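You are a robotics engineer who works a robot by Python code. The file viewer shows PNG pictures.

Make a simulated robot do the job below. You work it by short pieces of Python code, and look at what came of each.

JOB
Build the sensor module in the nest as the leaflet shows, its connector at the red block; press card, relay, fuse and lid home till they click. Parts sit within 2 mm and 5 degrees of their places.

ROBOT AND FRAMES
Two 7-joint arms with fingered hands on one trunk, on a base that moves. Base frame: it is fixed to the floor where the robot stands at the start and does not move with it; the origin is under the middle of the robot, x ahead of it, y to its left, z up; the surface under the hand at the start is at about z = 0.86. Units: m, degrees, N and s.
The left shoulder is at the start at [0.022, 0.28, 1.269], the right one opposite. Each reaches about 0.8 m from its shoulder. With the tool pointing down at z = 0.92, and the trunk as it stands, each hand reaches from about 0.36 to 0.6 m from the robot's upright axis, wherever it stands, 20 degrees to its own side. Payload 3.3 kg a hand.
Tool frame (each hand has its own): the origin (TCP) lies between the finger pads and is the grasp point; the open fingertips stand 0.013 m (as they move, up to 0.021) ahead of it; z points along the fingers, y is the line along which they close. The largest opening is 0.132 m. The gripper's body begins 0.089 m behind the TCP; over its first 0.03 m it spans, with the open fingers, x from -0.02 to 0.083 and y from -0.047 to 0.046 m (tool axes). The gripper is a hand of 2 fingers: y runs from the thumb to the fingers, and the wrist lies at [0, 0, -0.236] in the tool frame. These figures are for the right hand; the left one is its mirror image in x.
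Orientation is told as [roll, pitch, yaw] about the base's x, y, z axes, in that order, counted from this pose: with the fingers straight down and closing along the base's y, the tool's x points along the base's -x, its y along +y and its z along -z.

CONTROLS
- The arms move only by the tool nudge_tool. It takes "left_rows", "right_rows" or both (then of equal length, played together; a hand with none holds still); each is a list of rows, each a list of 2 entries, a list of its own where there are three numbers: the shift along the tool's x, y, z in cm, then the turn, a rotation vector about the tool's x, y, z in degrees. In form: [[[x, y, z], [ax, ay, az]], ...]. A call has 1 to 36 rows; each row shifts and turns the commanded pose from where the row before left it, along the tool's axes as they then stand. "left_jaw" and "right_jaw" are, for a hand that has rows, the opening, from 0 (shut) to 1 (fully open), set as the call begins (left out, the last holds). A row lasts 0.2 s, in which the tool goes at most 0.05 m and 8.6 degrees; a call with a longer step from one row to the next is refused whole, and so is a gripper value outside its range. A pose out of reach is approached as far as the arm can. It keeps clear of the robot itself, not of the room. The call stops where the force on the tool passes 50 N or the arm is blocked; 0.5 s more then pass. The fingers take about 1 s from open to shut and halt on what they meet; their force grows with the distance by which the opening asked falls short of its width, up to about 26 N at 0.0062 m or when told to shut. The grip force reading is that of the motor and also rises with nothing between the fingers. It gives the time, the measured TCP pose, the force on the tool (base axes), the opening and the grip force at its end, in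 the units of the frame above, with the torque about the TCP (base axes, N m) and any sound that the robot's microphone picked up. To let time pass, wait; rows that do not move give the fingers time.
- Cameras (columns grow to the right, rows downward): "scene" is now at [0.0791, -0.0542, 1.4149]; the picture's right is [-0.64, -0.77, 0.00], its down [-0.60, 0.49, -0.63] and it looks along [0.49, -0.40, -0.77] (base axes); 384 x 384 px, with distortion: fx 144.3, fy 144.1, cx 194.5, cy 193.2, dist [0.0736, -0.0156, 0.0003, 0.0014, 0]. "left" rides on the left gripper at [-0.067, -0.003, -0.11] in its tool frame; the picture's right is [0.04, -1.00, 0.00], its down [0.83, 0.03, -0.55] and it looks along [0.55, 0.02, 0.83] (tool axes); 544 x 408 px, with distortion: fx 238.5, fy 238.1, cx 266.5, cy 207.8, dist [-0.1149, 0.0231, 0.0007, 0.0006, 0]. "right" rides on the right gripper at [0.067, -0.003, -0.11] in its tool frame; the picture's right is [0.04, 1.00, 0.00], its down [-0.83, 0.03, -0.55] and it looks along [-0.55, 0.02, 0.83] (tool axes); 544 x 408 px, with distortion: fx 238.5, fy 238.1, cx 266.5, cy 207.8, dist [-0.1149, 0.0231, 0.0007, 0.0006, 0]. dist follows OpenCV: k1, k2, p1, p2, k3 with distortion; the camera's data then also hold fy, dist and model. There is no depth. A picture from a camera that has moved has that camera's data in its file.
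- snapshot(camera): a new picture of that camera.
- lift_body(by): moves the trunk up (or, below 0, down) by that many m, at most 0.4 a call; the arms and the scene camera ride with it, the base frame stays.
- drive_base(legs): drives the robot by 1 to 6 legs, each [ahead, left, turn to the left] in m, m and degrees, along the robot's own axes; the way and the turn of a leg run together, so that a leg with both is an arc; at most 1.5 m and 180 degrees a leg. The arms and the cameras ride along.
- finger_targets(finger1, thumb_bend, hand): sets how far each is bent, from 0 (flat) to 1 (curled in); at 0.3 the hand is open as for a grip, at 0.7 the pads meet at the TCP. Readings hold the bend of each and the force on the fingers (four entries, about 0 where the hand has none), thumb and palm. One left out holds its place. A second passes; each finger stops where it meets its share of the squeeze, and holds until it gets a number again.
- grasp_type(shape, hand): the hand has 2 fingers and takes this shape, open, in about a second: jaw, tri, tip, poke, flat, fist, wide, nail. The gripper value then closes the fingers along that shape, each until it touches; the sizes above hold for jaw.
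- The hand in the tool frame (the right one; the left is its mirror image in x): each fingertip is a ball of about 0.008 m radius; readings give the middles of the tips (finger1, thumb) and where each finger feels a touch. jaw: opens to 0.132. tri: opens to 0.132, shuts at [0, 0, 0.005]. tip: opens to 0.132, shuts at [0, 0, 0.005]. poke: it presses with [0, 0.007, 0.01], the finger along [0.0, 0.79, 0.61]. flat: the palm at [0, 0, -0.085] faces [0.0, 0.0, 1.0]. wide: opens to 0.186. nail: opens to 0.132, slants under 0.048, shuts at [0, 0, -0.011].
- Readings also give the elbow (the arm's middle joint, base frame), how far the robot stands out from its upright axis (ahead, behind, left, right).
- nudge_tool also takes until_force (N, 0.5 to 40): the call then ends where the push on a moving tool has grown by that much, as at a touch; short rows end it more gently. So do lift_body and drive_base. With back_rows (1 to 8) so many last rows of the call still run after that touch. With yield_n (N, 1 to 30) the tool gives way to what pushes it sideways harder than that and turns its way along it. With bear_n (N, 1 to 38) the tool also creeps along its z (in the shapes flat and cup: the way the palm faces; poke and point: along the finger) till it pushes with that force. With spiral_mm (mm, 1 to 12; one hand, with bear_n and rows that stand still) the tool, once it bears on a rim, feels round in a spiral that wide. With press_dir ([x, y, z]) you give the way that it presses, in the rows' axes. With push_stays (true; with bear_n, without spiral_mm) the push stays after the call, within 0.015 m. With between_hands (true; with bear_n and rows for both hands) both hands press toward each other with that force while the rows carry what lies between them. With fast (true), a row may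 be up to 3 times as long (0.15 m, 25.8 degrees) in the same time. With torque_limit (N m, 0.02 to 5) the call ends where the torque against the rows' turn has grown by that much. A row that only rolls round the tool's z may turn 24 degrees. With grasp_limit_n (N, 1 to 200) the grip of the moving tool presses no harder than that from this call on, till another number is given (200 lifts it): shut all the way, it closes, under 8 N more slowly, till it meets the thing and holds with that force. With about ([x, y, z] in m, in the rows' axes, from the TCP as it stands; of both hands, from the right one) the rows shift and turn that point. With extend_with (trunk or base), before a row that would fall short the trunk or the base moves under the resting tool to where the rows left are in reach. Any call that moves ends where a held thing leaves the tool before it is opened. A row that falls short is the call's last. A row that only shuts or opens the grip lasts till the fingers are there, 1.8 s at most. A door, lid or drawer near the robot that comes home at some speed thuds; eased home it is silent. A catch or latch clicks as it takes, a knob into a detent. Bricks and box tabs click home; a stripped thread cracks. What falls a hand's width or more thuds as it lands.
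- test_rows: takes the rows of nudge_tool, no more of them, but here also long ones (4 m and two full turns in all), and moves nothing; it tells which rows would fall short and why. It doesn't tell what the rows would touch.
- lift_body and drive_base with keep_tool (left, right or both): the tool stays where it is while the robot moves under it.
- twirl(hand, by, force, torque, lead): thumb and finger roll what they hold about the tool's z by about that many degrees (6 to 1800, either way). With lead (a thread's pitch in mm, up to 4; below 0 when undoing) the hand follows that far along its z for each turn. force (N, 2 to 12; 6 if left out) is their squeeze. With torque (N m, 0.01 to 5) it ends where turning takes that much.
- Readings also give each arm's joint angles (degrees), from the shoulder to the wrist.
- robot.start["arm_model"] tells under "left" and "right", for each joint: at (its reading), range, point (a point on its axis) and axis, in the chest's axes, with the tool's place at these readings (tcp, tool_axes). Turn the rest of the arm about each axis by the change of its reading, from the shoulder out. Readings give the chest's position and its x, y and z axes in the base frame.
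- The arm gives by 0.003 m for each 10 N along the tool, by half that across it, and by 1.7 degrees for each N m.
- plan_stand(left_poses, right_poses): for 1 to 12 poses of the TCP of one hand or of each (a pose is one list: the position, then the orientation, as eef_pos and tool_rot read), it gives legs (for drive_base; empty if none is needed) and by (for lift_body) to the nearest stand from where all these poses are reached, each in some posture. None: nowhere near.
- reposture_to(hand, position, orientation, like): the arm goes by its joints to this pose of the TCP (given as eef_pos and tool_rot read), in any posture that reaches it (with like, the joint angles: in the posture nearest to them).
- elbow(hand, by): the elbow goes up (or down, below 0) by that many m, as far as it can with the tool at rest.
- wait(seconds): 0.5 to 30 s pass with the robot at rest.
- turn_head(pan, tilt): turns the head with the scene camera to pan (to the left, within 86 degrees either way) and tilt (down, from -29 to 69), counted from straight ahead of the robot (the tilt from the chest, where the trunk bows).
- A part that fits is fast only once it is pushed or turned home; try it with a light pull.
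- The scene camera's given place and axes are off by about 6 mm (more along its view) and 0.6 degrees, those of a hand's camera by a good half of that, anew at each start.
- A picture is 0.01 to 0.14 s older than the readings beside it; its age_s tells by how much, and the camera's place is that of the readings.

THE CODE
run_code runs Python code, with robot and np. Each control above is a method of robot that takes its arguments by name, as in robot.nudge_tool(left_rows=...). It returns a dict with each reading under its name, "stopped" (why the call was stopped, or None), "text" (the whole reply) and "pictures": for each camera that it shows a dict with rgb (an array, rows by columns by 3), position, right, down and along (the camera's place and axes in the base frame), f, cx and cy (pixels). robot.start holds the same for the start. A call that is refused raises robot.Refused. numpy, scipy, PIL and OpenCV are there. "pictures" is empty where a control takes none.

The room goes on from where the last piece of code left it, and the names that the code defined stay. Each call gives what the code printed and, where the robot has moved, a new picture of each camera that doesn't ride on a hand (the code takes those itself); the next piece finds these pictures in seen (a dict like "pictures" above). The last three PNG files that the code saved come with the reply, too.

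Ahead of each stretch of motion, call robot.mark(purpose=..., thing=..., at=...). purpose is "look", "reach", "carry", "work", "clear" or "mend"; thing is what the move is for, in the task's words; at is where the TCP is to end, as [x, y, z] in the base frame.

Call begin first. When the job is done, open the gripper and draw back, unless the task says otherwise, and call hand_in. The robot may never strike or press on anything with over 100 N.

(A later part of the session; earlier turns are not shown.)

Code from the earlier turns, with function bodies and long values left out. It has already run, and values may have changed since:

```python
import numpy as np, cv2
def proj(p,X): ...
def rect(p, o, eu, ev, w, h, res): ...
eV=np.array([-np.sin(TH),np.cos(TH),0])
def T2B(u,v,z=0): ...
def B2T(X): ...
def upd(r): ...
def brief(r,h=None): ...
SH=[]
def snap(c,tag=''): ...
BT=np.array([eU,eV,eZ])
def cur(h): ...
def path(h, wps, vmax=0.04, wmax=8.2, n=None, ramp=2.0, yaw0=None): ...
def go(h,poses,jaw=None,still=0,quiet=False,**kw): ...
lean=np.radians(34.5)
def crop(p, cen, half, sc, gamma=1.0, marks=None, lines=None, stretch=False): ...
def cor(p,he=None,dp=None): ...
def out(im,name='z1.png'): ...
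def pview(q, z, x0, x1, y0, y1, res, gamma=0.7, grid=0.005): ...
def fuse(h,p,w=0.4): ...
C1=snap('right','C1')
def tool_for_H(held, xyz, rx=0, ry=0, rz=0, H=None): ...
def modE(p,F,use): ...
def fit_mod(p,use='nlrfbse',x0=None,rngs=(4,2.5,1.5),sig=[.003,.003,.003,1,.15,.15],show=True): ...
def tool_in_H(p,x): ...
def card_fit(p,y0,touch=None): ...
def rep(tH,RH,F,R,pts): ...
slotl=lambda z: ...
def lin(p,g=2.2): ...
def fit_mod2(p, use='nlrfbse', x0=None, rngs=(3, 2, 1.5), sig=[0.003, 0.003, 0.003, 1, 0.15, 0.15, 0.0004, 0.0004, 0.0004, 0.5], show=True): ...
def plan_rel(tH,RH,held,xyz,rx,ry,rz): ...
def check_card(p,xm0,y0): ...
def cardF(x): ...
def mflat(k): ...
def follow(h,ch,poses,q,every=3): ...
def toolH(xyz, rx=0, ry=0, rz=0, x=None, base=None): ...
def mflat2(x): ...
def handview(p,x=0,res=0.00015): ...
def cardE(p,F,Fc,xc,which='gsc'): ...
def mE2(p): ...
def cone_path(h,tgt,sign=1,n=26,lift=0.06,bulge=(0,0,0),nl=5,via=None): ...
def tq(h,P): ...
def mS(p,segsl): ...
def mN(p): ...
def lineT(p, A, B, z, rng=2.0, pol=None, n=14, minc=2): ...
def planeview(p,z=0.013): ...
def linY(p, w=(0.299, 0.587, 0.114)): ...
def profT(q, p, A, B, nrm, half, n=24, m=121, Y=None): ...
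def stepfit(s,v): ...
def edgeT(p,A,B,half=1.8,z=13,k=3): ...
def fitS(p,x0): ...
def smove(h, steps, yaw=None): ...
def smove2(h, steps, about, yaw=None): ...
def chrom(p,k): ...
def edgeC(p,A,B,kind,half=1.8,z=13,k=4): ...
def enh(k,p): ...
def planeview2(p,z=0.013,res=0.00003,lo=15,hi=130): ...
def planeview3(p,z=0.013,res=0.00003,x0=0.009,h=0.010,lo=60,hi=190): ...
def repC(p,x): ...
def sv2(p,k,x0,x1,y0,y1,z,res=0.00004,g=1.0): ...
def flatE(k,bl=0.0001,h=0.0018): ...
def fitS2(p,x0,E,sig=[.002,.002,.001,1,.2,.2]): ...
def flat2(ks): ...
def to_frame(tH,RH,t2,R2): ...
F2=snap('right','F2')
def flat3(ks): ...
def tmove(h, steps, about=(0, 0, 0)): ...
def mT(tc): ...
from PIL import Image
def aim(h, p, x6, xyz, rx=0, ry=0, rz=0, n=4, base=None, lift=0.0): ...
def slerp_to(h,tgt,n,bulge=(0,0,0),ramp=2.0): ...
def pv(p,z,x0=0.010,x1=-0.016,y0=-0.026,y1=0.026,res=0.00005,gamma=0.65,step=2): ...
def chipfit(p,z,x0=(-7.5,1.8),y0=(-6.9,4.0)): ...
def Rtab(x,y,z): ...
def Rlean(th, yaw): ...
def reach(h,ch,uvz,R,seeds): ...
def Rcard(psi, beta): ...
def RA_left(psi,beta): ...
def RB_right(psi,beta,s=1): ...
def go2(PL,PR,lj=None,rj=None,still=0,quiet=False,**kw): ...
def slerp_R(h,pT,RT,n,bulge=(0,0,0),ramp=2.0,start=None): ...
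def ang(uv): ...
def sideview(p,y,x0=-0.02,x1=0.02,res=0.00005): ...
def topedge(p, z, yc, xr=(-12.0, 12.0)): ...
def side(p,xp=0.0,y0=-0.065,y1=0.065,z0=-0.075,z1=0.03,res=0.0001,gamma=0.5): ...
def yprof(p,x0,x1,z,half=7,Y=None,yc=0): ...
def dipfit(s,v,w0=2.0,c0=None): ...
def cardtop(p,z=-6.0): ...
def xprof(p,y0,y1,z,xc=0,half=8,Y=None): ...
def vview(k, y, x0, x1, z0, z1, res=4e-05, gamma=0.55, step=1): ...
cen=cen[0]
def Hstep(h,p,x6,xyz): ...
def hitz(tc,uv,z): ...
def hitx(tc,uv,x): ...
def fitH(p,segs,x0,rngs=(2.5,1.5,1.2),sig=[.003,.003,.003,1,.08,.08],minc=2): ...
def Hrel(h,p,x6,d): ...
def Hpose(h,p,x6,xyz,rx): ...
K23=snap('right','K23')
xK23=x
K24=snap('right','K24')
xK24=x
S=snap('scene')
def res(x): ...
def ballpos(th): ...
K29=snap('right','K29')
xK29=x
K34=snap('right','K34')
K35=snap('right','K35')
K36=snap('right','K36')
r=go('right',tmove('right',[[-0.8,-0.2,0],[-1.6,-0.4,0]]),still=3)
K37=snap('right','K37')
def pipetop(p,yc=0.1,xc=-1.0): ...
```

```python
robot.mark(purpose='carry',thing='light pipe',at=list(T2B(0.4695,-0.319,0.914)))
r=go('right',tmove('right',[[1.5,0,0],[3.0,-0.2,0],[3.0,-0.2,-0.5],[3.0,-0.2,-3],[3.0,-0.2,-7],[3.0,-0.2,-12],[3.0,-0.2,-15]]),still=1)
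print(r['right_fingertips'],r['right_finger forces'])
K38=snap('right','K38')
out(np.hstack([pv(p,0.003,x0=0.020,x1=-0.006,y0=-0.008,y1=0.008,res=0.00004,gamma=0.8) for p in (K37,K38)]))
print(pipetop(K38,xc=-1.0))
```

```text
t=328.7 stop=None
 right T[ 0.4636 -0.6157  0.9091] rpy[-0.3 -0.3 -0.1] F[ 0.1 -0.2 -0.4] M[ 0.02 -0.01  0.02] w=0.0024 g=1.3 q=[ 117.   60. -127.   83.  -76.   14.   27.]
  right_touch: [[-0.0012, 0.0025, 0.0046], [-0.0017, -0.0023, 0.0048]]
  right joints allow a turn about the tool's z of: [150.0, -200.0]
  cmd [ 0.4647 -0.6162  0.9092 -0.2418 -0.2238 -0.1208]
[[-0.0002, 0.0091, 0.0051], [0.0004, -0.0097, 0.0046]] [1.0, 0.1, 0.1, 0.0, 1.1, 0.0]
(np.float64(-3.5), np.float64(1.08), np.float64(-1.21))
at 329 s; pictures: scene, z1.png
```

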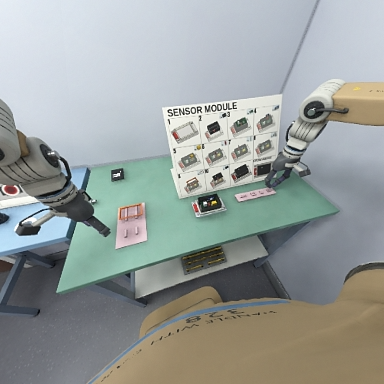

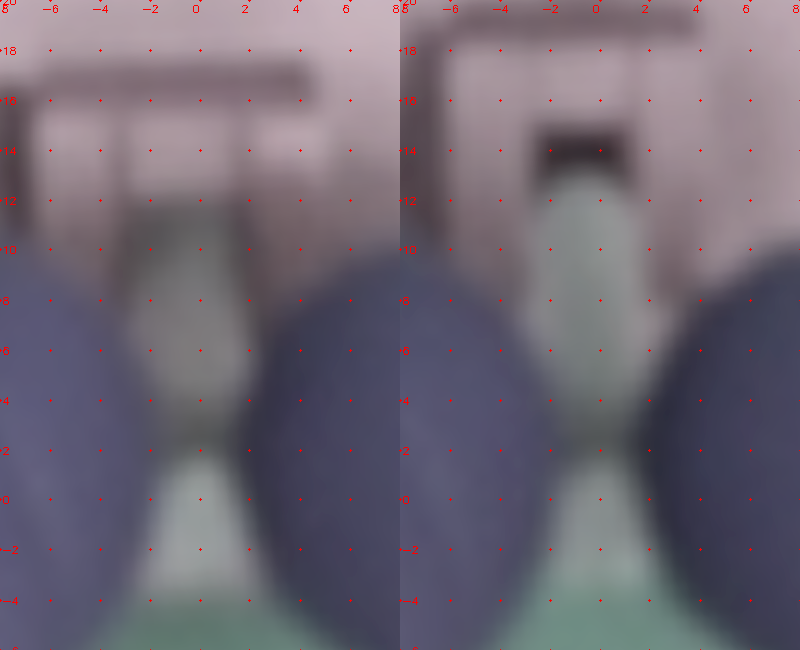

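```python
a_,b_=40.4,27.0
segs90=[([-25,b_,0],[-a_,b_,0]),([a_,b_,0],[30,b_,0]),([-5,-b_,0],[-a_,-b_,0]),([-a_,-b_,0],[-a_,b_,0]),([a_,b_,0],[a_,9,0]),([a_,-9,0],[a_,-22,0])]
segs0=[([18,b_,0],[-a_,b_,0]),([a_,b_,0],[a_,9,0]),([-a_,b_,0],[-a_,-5,0])]
def shrink(p,x):
    # start value for the smaller model: same picture, scaled about the camera
    c=B2T(cor(p)['position']);y=np.array(x[:6],float);y[:3]=c+(y[:3]-c)*0.98;return y
KK={}
for n,p,x0 in (('23',K23,xK23),('24',K24,xK24),('29',K29,xK29)):
    x,k,m=fitH(p,segs90,shrink(p,x0),rngs=(1.5,1.2,1.0),sig=[.003,.003,.003,1,.003,.003]);KK[n]=(x,k)
out(np.hstack([pview(KK[n][1],-0.0126,0.006,0.022,-0.022,-0.006,0.00004,0.5,0.002) for n in KK]))
fuse('right',K38)
c=cur('right')
P=path('right',[[c[0],c[1],0.925,0],[0.466,-0.57,0.948,0],[0.469,-0.37,0.952,0],[0.4697,-0.323,0.94,0],[0.4697,-0.3190,0.9265,0.2]],vmax=0.028,ramp=3)
print(len(P))
r=go('right',P,still=1)
K39=snap('right','K39')
out(crop(K39,cen+[0,-25],(110,80),5,0.6)[0],'z2.png')
```

```text
fit u=0.4555(0.0001) v=-0.3351(0.0001) z=0.9060(0.0003) yaw=90.2268(0.1501) roll=-0.0000(0.0060) pitch=0.0003(0.0060) medres 0.17 n=78
fit u=0.4549(0.0001) v=-0.3343(0.0001) z=0.9070(0.0002) yaw=90.1111(0.1335) roll=-0.0000(0.0060) pitch=0.0003(0.0060) medres 0.17 n=81
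fit u=0.4547(0.0001) v=-0.3346(0.0001) z=0.9065(0.0002) yaw=90.0303(0.1313) roll=-0.0001(0.0060) pitch=0.0006(0.0061) medres 0.19 n=91
  act [0.4641, -0.6158, 0.9093, -0.2552, -0.2451, -0.0886] diff [-0.6, 0.4, 0.1, -0.0, -0.0, 0.0]
15
t=332.3 stop=None
 right T[ 0.4693 -0.3181  0.9291] rpy[0.4 0.1 0.4] F[ 0.7 -0.2 -0.1] M[-0.02  0.01  0.  ] w=0.0024 g=0.6 q=[ 112.   22. -116.   94.  -71.   18.   76.]
  right_touch: [[-0.0006, 0.0021, 0.0053], [-0.0006, -0.0022, 0.0053]]
  right joints allow a turn about the tool's z of: [100.0, -260.0]
  cmd [ 0.4697 -0.319   0.9265  0.      0.      0.2   ]
at 332 s; pictures: scene, z1.png, z2.png
```

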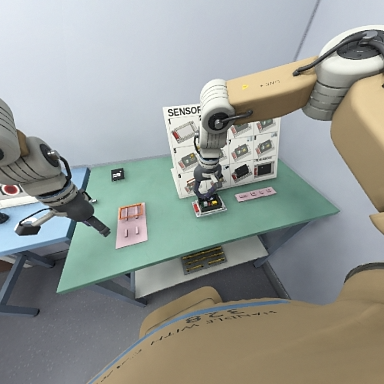

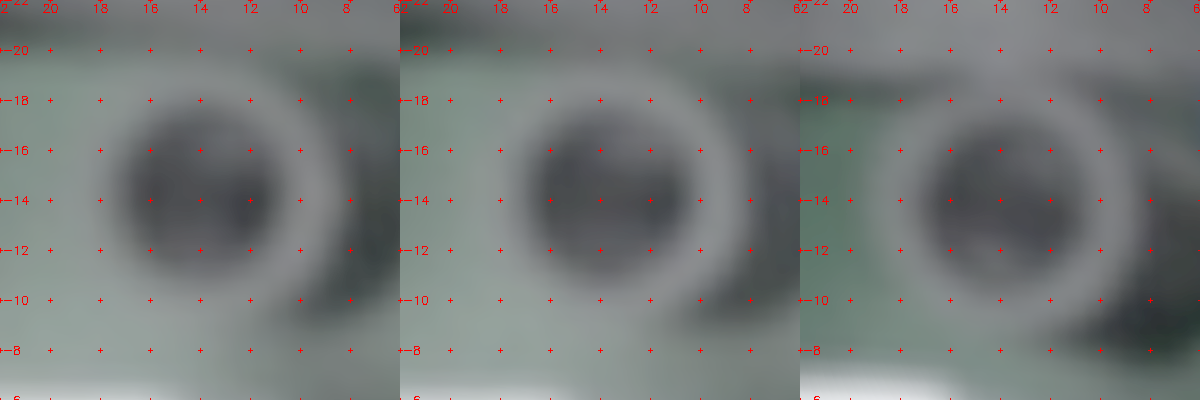

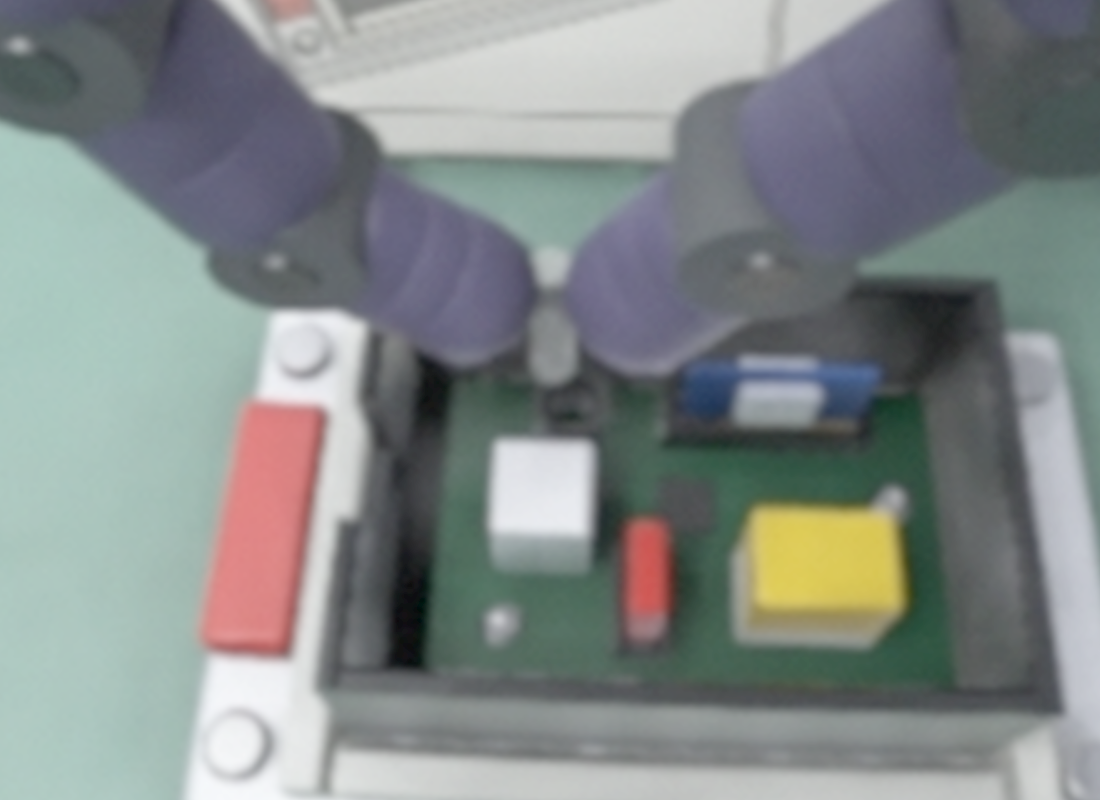

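```python
segs0=[([a_,b_,0],[-a_,b_,0]),([a_,b_,0],[a_,9,0]),([-a_,b_,0],[-a_,-b_,0]),([-a_,-b_,0],[-26,-b_,0])]
x,k,m=fitH(K39,segs0,[0.4555,-0.3335,0.9055,90.1],rngs=(3,2,1.2,1.0),sig=[.003,.003,.003,1,.003,.003]);xK39=x
tH,RH=tool_in_H(K39,x);print(tH*1000,'foot',(tH+RH@[0.00045,-0.0001,0.0245])*1000)
L=[proj(cor(K39),np.linspace(e[1],e[2],8)) for e in m(x)]
out(crop(K39,cen+[-15,-40],(100,60),6,0.6,lines=L)[0],'z2.png')
out(np.hstack([pview(k,-0.0126,0.004,0.024,-0.028,-0.004,0.00004,0.5,0.002),pv(K39,0.003,x0=0.018,x1=-0.006,y0=-0.008,y1=0.008,res=0.00004,gamma=0.7)[:600]]))
print(pipetop(K39,xc=-1.0))
```

```text
fit u=0.4560(0.0001) v=-0.3347(0.0001) z=0.9058(0.0002) yaw=90.3550(0.1207) roll=-0.0002(0.0060) pitch=0.0001(0.0060) medres 0.10 n=85
[ 16.72300165 -13.43888138  23.17323543] foot [ 16.74875384 -12.96287825  -1.32646371]
(np.float64(-3.81), np.float64(0.73), np.float64(-1.54))
at 332 s; pictures: z2.png, z1.png
```

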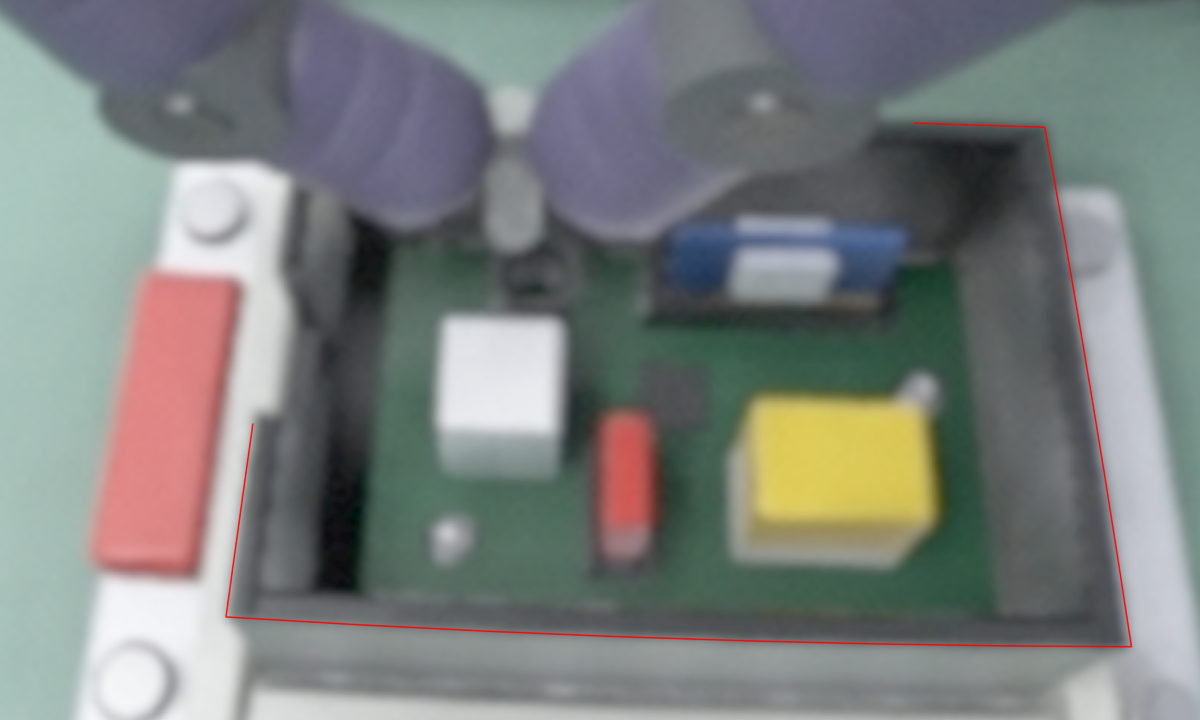

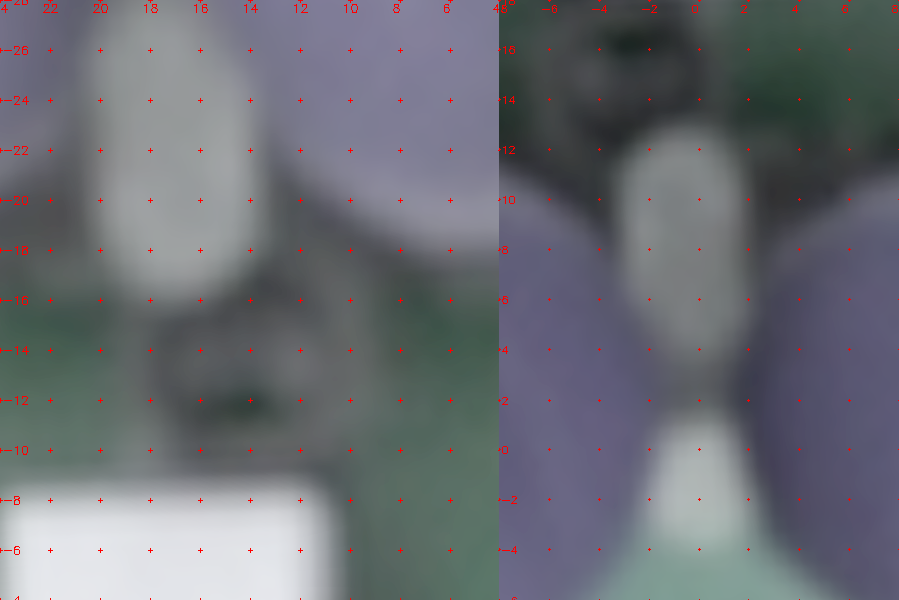

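```python
fuse('right',K39)
r=go('right',[Hrel('right',K39,xK39,d) for d in ([-1.0,-0.3,-1.0],[-2.2,-0.6,-4.0],[-2.6,-0.65,-7.5],[-2.6,-0.65,-9.3])],still=1)
K40=snap('right','K40')
x,k,m=fitH(K40,segs0,xK39,rngs=(2,1.2,1.0),sig=[.003,.003,.003,1,.003,.003]);xK40=x
tH,RH=tool_in_H(K40,x);print(tH*1000,'foot',(tH+RH@[0.0002,-0.00015,0.0245])*1000)
out(np.hstack([pview(k,-0.0126,0.004,0.024,-0.028,-0.004,0.00004,0.5,0.002),pv(K40,0.003,x0=0.018,x1=-0.006,y0=-0.008,y1=0.008,res=0.00004,gamma=0.7)[:600]]))
print(pipetop(K40,xc=-1.5))
```

```text
act [0.4694, -0.3184, 0.928, 0.209, 0.0483, 0.3518] diff [-0.3, 0.6, 1.5, 0.2, 0.0, 0.2]
t=334.0 stop=None
 right T[ 0.4712 -0.3212  0.9182] rpy[0.4 0.1 0.4] F[0.8 0.  0.4] M[-0.    0.01  0.01] w=0.0024 g=1.3 q=[ 111.   22. -116.   94.  -70.   17.   75.]
  right_touch: [[-0.001, 0.0023, 0.0055], [-0.0016, -0.0021, 0.005]]
  right joints allow a turn about the tool's z of: [100.0, -260.0]
  cmd [ 0.4701 -0.321   0.9187  0.209   0.0483  0.3518]
fit u=0.4559(0.0001) v=-0.3334(0.0001) z=0.9061(0.0002) yaw=90.2482(0.1105) roll=-0.0002(0.0060) pitch=0.0001(0.0060) medres 0.12 n=86
[ 12.80543153 -14.56953672  13.57126185] foot [ 12.78251146 -14.32387166 -10.92877128]
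(np.float64(-3.59), np.float64(0.7), np.float64(-1.44))
at 334 s; pictures: scene, z1.png
```

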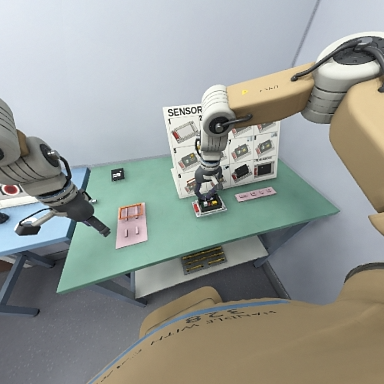

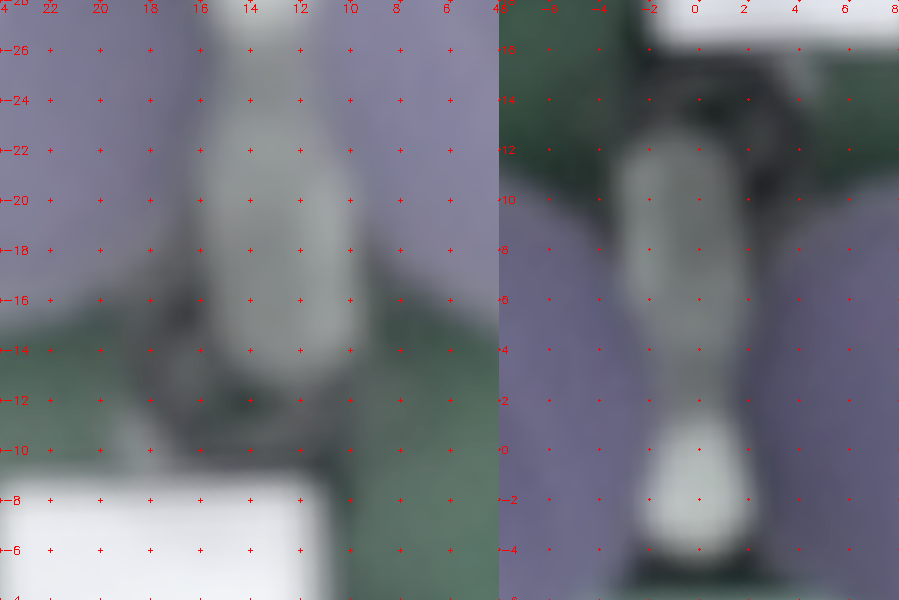

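```python
fuse('right',K40)
r=go('right',[Hrel('right',K40,xK40,d) for d in ([1.0,0.1,-0.1],[1.6,0.2,-0.6])],still=1)
K41=snap('right','K41')
x,k,m=fitH(K41,segs0,xK40,rngs=(2,1.2,1.0),sig=[.003,.003,.003,1,.003,.003]);xK41=x
tH,RH=tool_in_H(K41,x);print(tH*1000,'foot',(tH+RH@[0.0002,-0.0004,0.0245])*1000)
out(np.hstack([pview(k,-0.0126,0.004,0.024,-0.028,-0.004,0.00004,0.5,0.002),pv(K41,0.003,x0=0.018,x1=-0.006,y0=-0.008,y1=0.008,res=0.00004,gamma=0.7)[:600]]))
print(pipetop(K41,xc=-1.5))
```

```text
act [0.4705, -0.3209, 0.9189, 0.2932, 0.0814, 0.3822] diff [0.4, 0.1, 0.1, 0.1, 0.0, 0.0]
t=334.7 stop=None
 right T[ 0.4704 -0.3198  0.9171] rpy[0.4 0.2 0.3] F[-0.2 -0.8  0.2] M[ 0.01  0.01 -0.01] w=0.0024 g=1.2 q=[ 111.   22. -116.   94.  -70.   17.   76.]
  right_touch: [[-0.0004, 0.0018, 0.0047], [-0.0014, -0.0023, 0.005]]
  right joints allow a turn about the tool's z of: [100.0, -260.0]
  cmd [ 0.4703 -0.3193  0.9183  0.2932  0.0814  0.3822]
fit u=0.4547(0.0001) v=-0.3335(0.0001) z=0.9086(0.0002) yaw=90.2644(0.1110) roll=-0.0001(0.0060) pitch=0.0000(0.0060) medres 0.10 n=81
[ 13.21971409 -14.39440925   9.63271174] foot [ 12.94099948 -14.12374507 -14.86828945]
(np.float64(-3.6), np.float64(0.72), np.float64(-1.44))
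at 335 s; pictures: scene, z1.png
```

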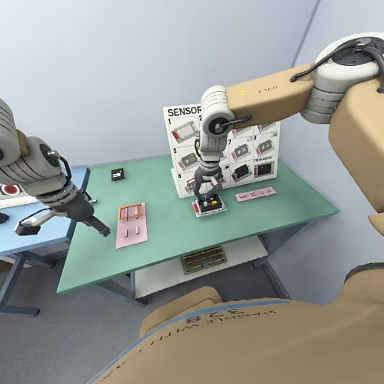

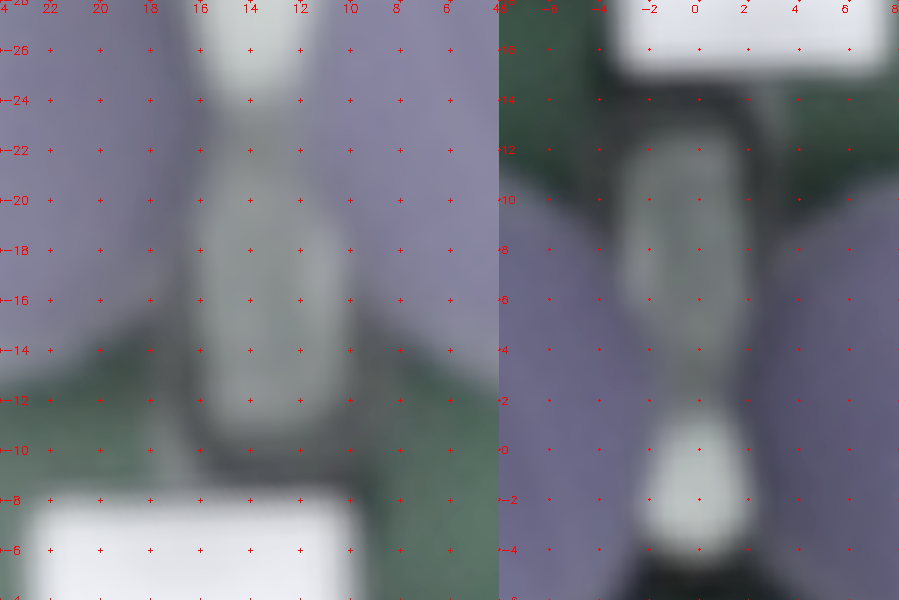

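```python
fuse('right',K41)
r=go('right',tmove('right',[[0.1,0.1,1.0],[0.3,0.2,2.2],[0.3,0.2,3.3]]),still=1,until_force=2.5)
print(r['right_fingertips'],r['right_finger forces'])
K42=snap('right','K42')
out(np.hstack([pv(p,0.003,x0=0.018,x1=-0.006,y0=-0.008,y1=0.008,res=0.00004,gamma=0.6)[:600] for p in (K41,K42)]))
print(pipetop(K42,xc=-1.5))
```

```text
act [0.4699, -0.3197, 0.9179, 0.3231, 0.1428, 0.391] diff [-0.4, -0.4, -0.4, 0.0, 0.1, 0.0]
t=335.9 stop=None
 right T[ 0.4702 -0.3178  0.9148] rpy[0.4 0.1 0.4] F[-0.6 -0.4  0.2] M[0.03 0.01 0.05] w=0.0024 g=0.7 q=[ 111.   22. -116.   94.  -70.   16.   76.]
  right_touch: [[-0.0011, 0.002, 0.0044], [-0.0015, -0.0018, 0.0044]]
  right joints allow a turn about the tool's z of: [100.0, -260.0]
  cmd [ 0.4696 -0.3195  0.9146  0.3231  0.1428  0.391 ]
[[-0.0002, 0.0091, 0.0051], [0.0004, -0.0097, 0.0046]] [1.1, 0.1, 0.0, 0.1, 1.0, 0.0]
(np.float64(-3.66), np.float64(0.52), np.float64(-1.57))
at 336 s; pictures: scene, z1.png
```

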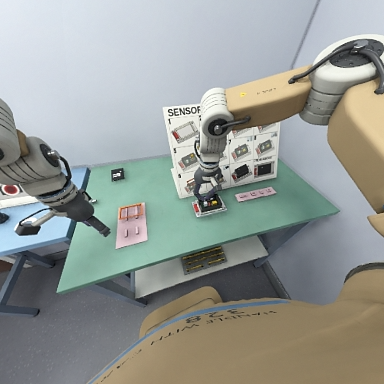

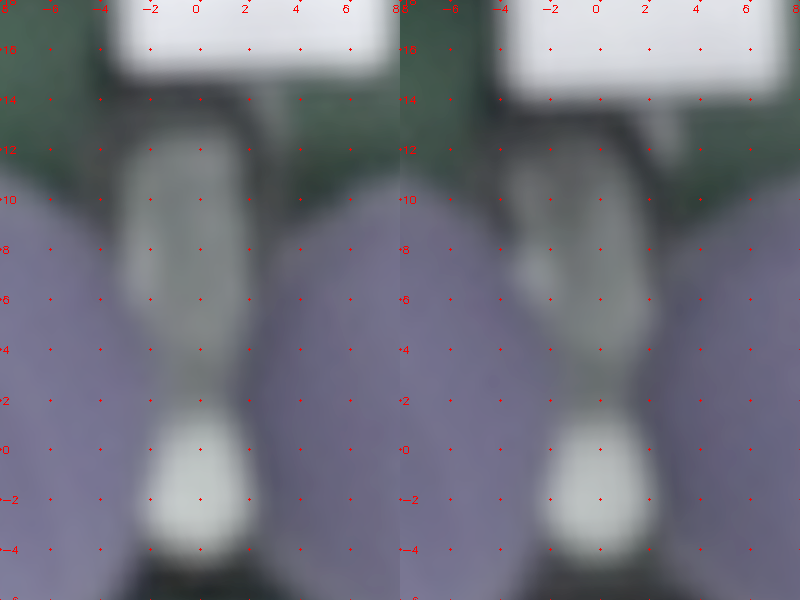

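```python
robot.mark(purpose='clear',thing='light pipe',at=list(T2B(0.468,-0.3195,0.94)))
r=go('right',tmove('right',[[0,0,0],[0,0,-0.3],[0,0,-1.5],[0,0,-5],[0,0,-12],[0,0,-20],[0,0,-24]]),jaw=0.055,grasp_limit_n=200)
print(r['right_fingertips'],r['right_finger forces'])
K43=snap('right','K43')
x,k,m=fitH(K43,segs0,xK39,rngs=(2,1.2,1.0),sig=[.003,.003,.003,1,.003,.003]);xK43=x
tH,RH=tool_in_H(K43,x);print(tH*1000)
out(crop(K43,cen+[-15,-40],(100,60),6,0.6)[0],'z2.png')
out(pview(k,0.0,0.004,0.024,-0.022,0.002,0.00004,0.6,0.002))
```

```text
t=338.2 stop=None
 right T[ 0.4709 -0.319   0.9389] rpy[0.4 0.2 0.4] F[ 0.1 -0.4  0.5] M[ 0.    0.   -0.03] w=0.0068 g=0.1 q=[ 115.   22. -117.   94.  -70.   20.   76.]
  right joints allow a turn about the tool's z of: [100.0, -260.0]
  cmd [ 0.4697 -0.3197  0.9386  0.3231  0.1428  0.391 ]
[[-0.0006, 0.0114, 0.0049], [-0.0004, -0.0118, 0.0048]] [0.0, 0.0, 0.0, 0.0, 0.0, 0.0]
fit u=0.4558(0.0001) v=-0.3335(0.0001) z=0.9065(0.0002) yaw=90.2678(0.1195) roll=-0.0001(0.0060) pitch=0.0000(0.0060) medres 0.09 n=83
[ 15.13846787 -13.76699305  33.31930833]
at 338 s; pictures: scene, z2.png, z1.png
```

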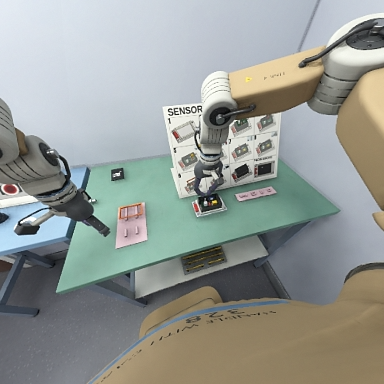

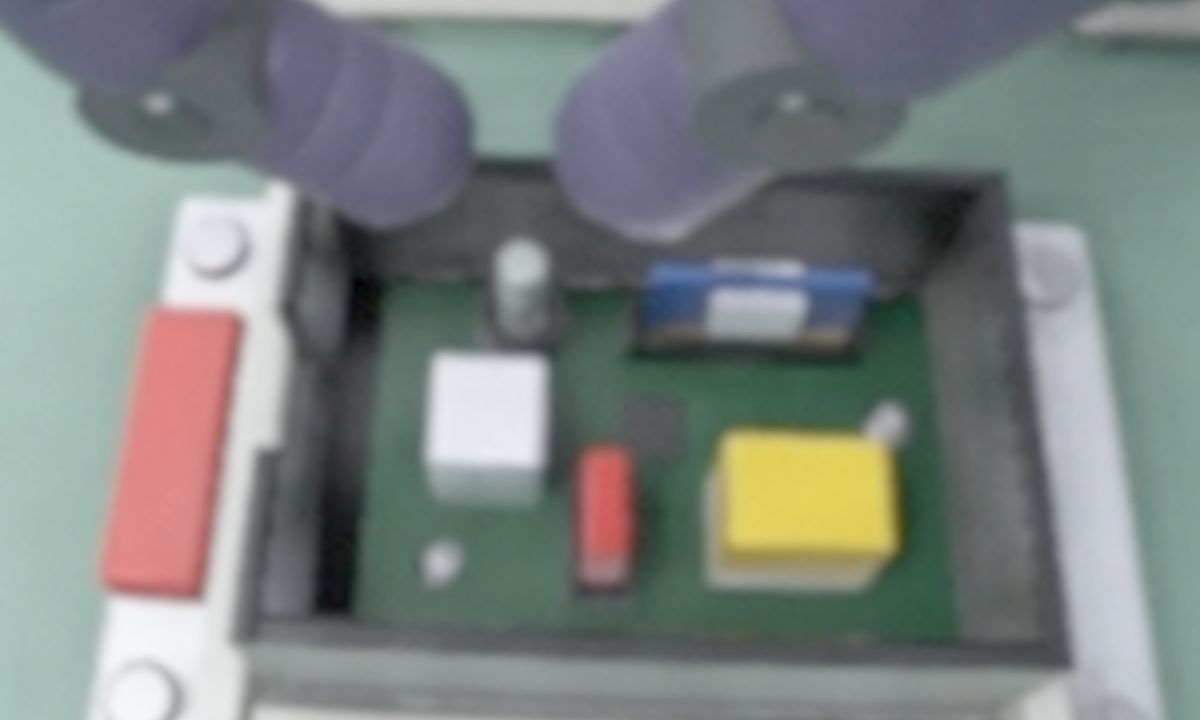

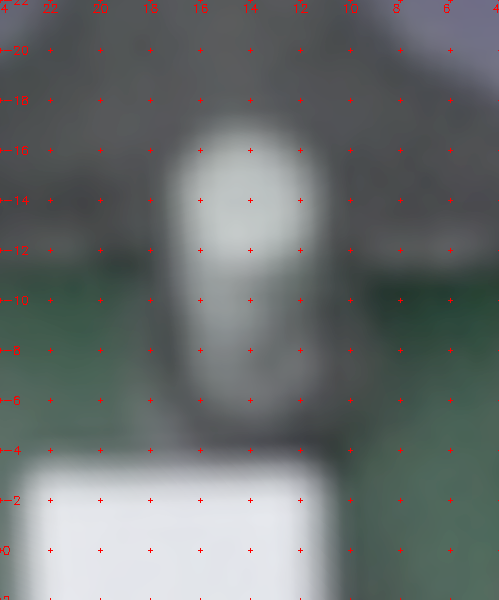

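```python
eL=BT.T@np.array([np.sin(lean),0,np.cos(lean)])
def leafpt(v,s): return T2B(0.533,v,0.862)+eL*s
def leafview(p,v0,v1,s0,s1,res): return rect(cor(p),leafpt(v0,s1),-eV,-eL,v0-v1,s1-s0,res)
def bestfor(X,n=6,cams=('left','right')):
    o=[]
    for i,p in enumerate(SH):
        if p['cam'] not in cams: continue
        q=cor(p);uv=proj(q,[X,X+0.01*eV,X+0.01*eL]);
        if uv.min()<25 or uv[:,0].max()>520 or uv[:,1].max()>385: continue
        A=abs(np.cross(uv[1]-uv[0],uv[2]-uv[0]));o.append((round(float(A)**.5,1),i,p['tag'],uv[0].round().tolist()))
    return sorted(o,reverse=True)[:n]
for v,s in ((-0.65,0.16),(-0.53,0.16),(-0.29,0.06),(-0.41,0.06),(-0.53,0.06),(-0.65,0.06)): print(v,s,bestfor(leafpt(v,s),5))
out(leafview(S,-0.21,-0.73,-0.01,0.40,0.0005))
```

```text
-0.65 0.16 [(10.3, 26, 'C1', [103.0, 346.0]), (6.5, 24, 'C0', [153.0, 293.0]), (3.8, 2, 'A1', [165.0, 345.0]), (1.9, 116, 'L6', [248.0, 281.0]), (1.9, 114, 'L5', [248.0, 281.0])]
-0.53 0.16 [(18.6, 73, 'F1', [66.0, 340.0]), (11.5, 90, 'G10', [391.0, 328.0]), (10.9, 26, 'C1', [224.0, 355.0]), (10.6, 45, 'E5', [47.0, 351.0]), (6.5, 24, 'C0', [229.0, 302.0])]
-0.29 0.06 [(19.5, 102, 'H11', [423.0, 347.0]), (19.5, 101, 'H10', [422.0, 348.0]), (19.5, 96, 'H5', [427.0, 345.0]), (19.4, 103, 'H12', [423.0, 346.0]), (19.2, 106, 'H14', [419.0, 346.0])]
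-0.41 0.06 [(20.2, 103, 'H12', [191.0, 355.0]), (20.2, 102, 'H11', [190.0, 356.0]), (20.2, 101, 'H10', [189.0, 356.0]), (20.0, 96, 'H5', [196.0, 356.0]), (19.9, 106, 'H14', [190.0, 354.0])]
-0.53 0.06 [(23.1, 74, 'F2', [141.0, 294.0]), (22.4, 78, 'F6', [133.0, 301.0]), (22.1, 75, 'F3', [144.0, 304.0]), (22.0, 77, 'F5', [142.0, 300.0]), (22.0, 76, 'F4', [142.0, 308.0])]
-0.65 0.06 [(14.1, 139, 'K3', [110.0, 332.0]), (14.0, 174, 'K37', [212.0, 321.0]), (14.0, 173, 'K36', [213.0, 324.0]), (14.0, 172, 'K35', [213.0, 324.0]), (14.0, 171, 'K34', [213.0, 323.0])]
at 338 s; pictures: z1.png
```

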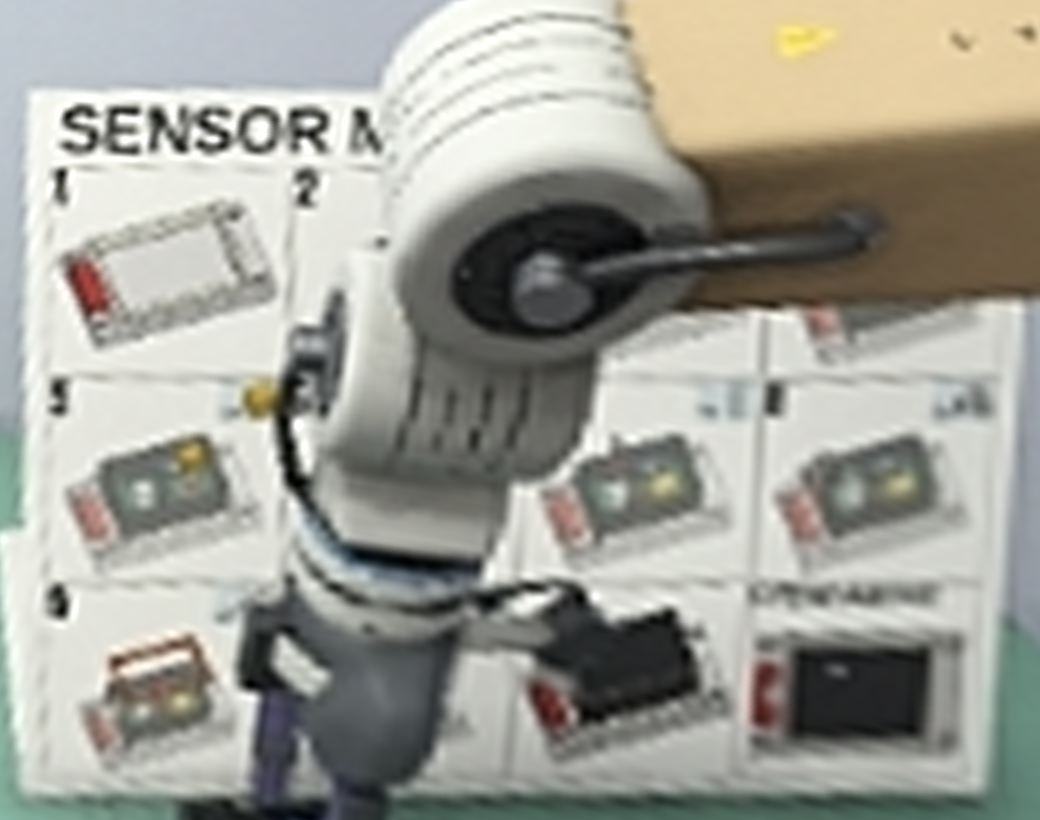

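```python
a=leafview(C1,-0.585,-0.715,0.105,0.22,0.0002);b=leafview(SH[102],-0.228,-0.358,0.0,0.115,0.0002)
out(np.hstack([a,b]))
a=leafview(SH[103],-0.345,-0.475,0.0,0.115,0.0002);b=leafview(F2,-0.465,-0.595,0.0,0.115,0.0002)
out(np.hstack([a,b]),'z2.png')
a=leafview(C1,-0.585,-0.715,0.0,0.115,0.0002);b=leafview(K37,-0.585,-0.715,0.0,0.115,0.0002)
out(np.hstack([a,b]),'z3.png')
```

```text
at 338 s; pictures: z1.png, z2.png, z3.png
```

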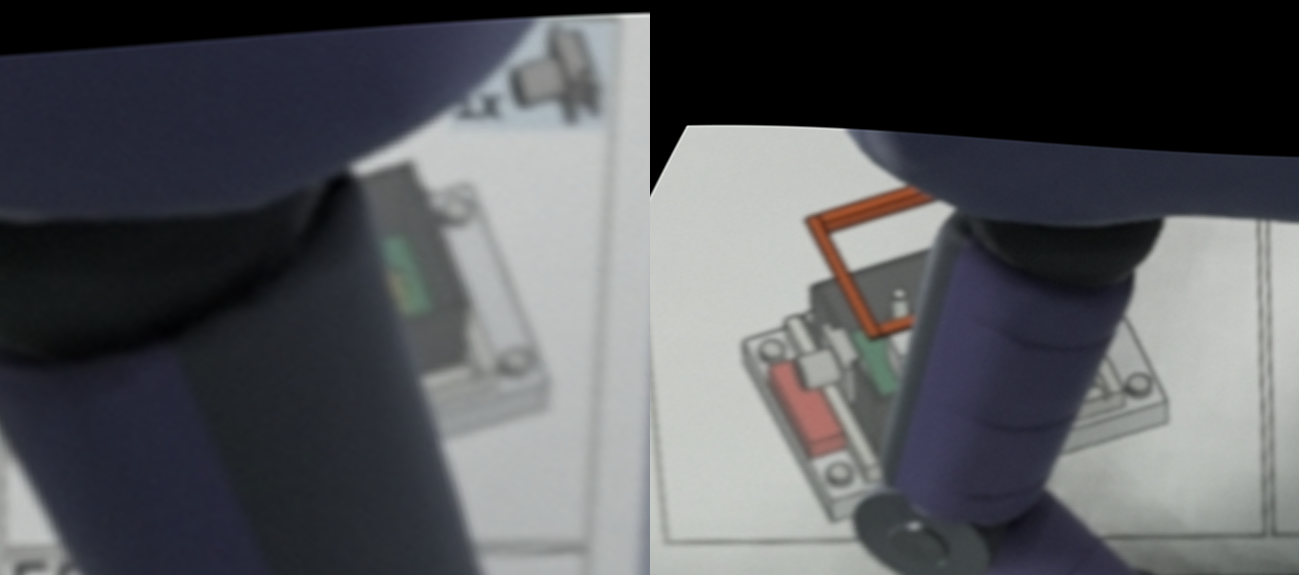

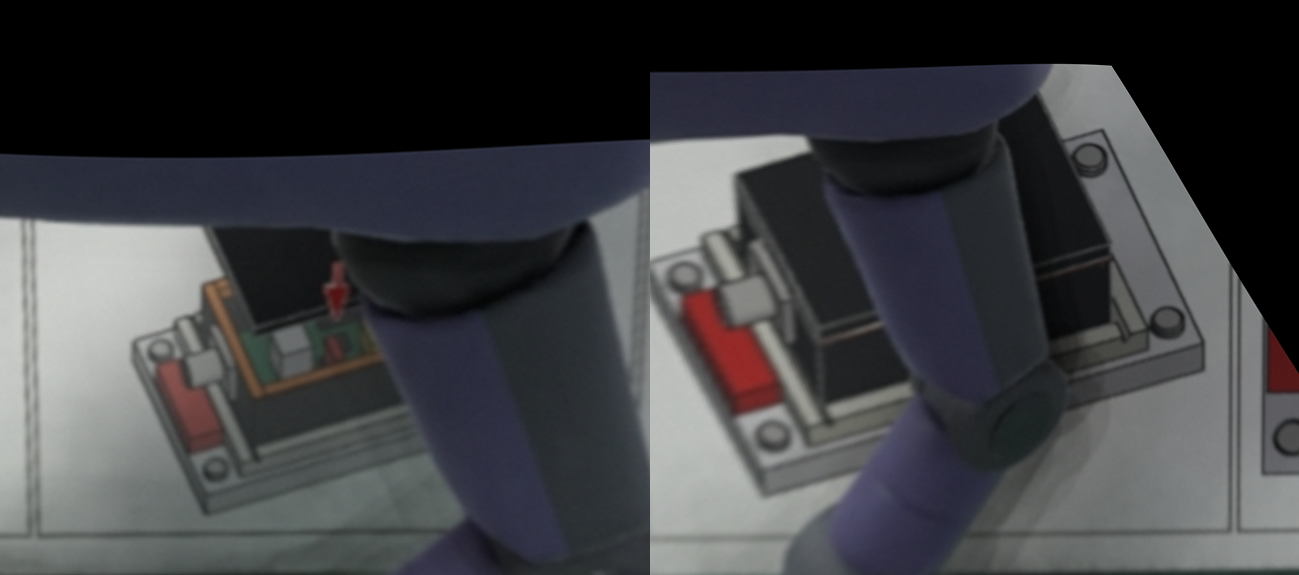

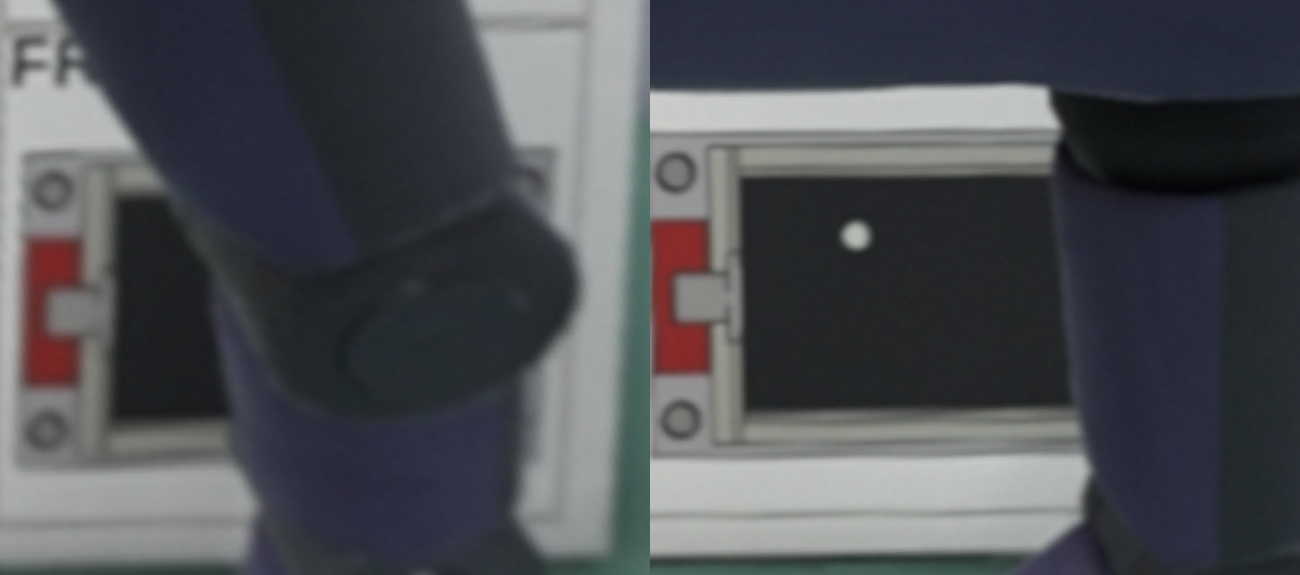

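```python
X=T2B(0.616,0.12,0.868)
def bestT(X,n=8):
    o=[]
    for i,p in enumerate(SH):
        if p['cam']=='scene': continue
        q=cor(p);uv=proj(q,[X])[0]
        if uv.min()<8 or uv[0]>536 or uv[1]>400: continue
        o.append((round(float(np.linalg.norm(q['position']-X)),3),i,p['tag'],uv.round().tolist(),B2T(q['position']).round(2).tolist()))
    return sorted(o)[:n]
B=bestT(X,14)
for b in B: print(b)
ims=[]
for b in B[:12]:
    p=SH[b[1]];im=crop(p,b[3],(22,22),7,0.8)[0];cv2.putText(im,b[2],(4,14),0,0.5,(255,0,0),1);ims.append(im)
while len(ims)<12: ims.append(ims[0]*0)
out(np.vstack([np.hstack(ims[i:i+4]) for i in (0,4,8)]))
sc=snap('scene');uv=proj(cor(sc),[X])[0];print(uv)
Image.fromarray(sc['rgb'][int(uv[1])-45:int(uv[1])+55,int(uv[0])-45:int(uv[0])+75]).resize((1200,1000),Image.LANCZOS).save('z2.png')
```

```text
(0.273, 17, 'B4', [432.0, 379.0], [0.42, -0.01, 1.01])
(0.275, 18, 'B5', [431.0, 379.0], [0.42, -0.01, 1.01])
(0.312, 15, 'B3', [385.0, 330.0], [0.37, -0.02, 1.0])
(0.312, 16, 'B3b', [385.0, 330.0], [0.37, -0.02, 1.0])
(0.313, 14, 'B2', [387.0, 330.0], [0.37, -0.02, 1.0])
(0.315, 13, 'B1', [387.0, 330.0], [0.37, -0.02, 1.0])
(0.316, 19, 'B6', [400.0, 299.0], [0.39, -0.02, 1.04])
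(0.321, 25, 'CL', [287.0, 325.0], [0.4, -0.04, 1.04])
(0.321, 105, 'L1', [286.0, 322.0], [0.4, -0.04, 1.04])
(0.436, 115, 'H19', [290.0, 321.0], [0.38, -0.23, 0.98])
(0.437, 117, 'H20', [290.0, 322.0], [0.38, -0.23, 0.98])
(0.463, 110, 'H17', [307.0, 304.0], [0.41, -0.28, 0.98])
(0.463, 112, 'H18', [307.0, 304.0], [0.41, -0.28, 0.98])
(0.505, 2, 'A1', [535.0, 41.0], [0.4, -0.17, 1.22])
[ 93.49231911 200.76590959]
at 338 s; pictures: z1.png, z2.png
```

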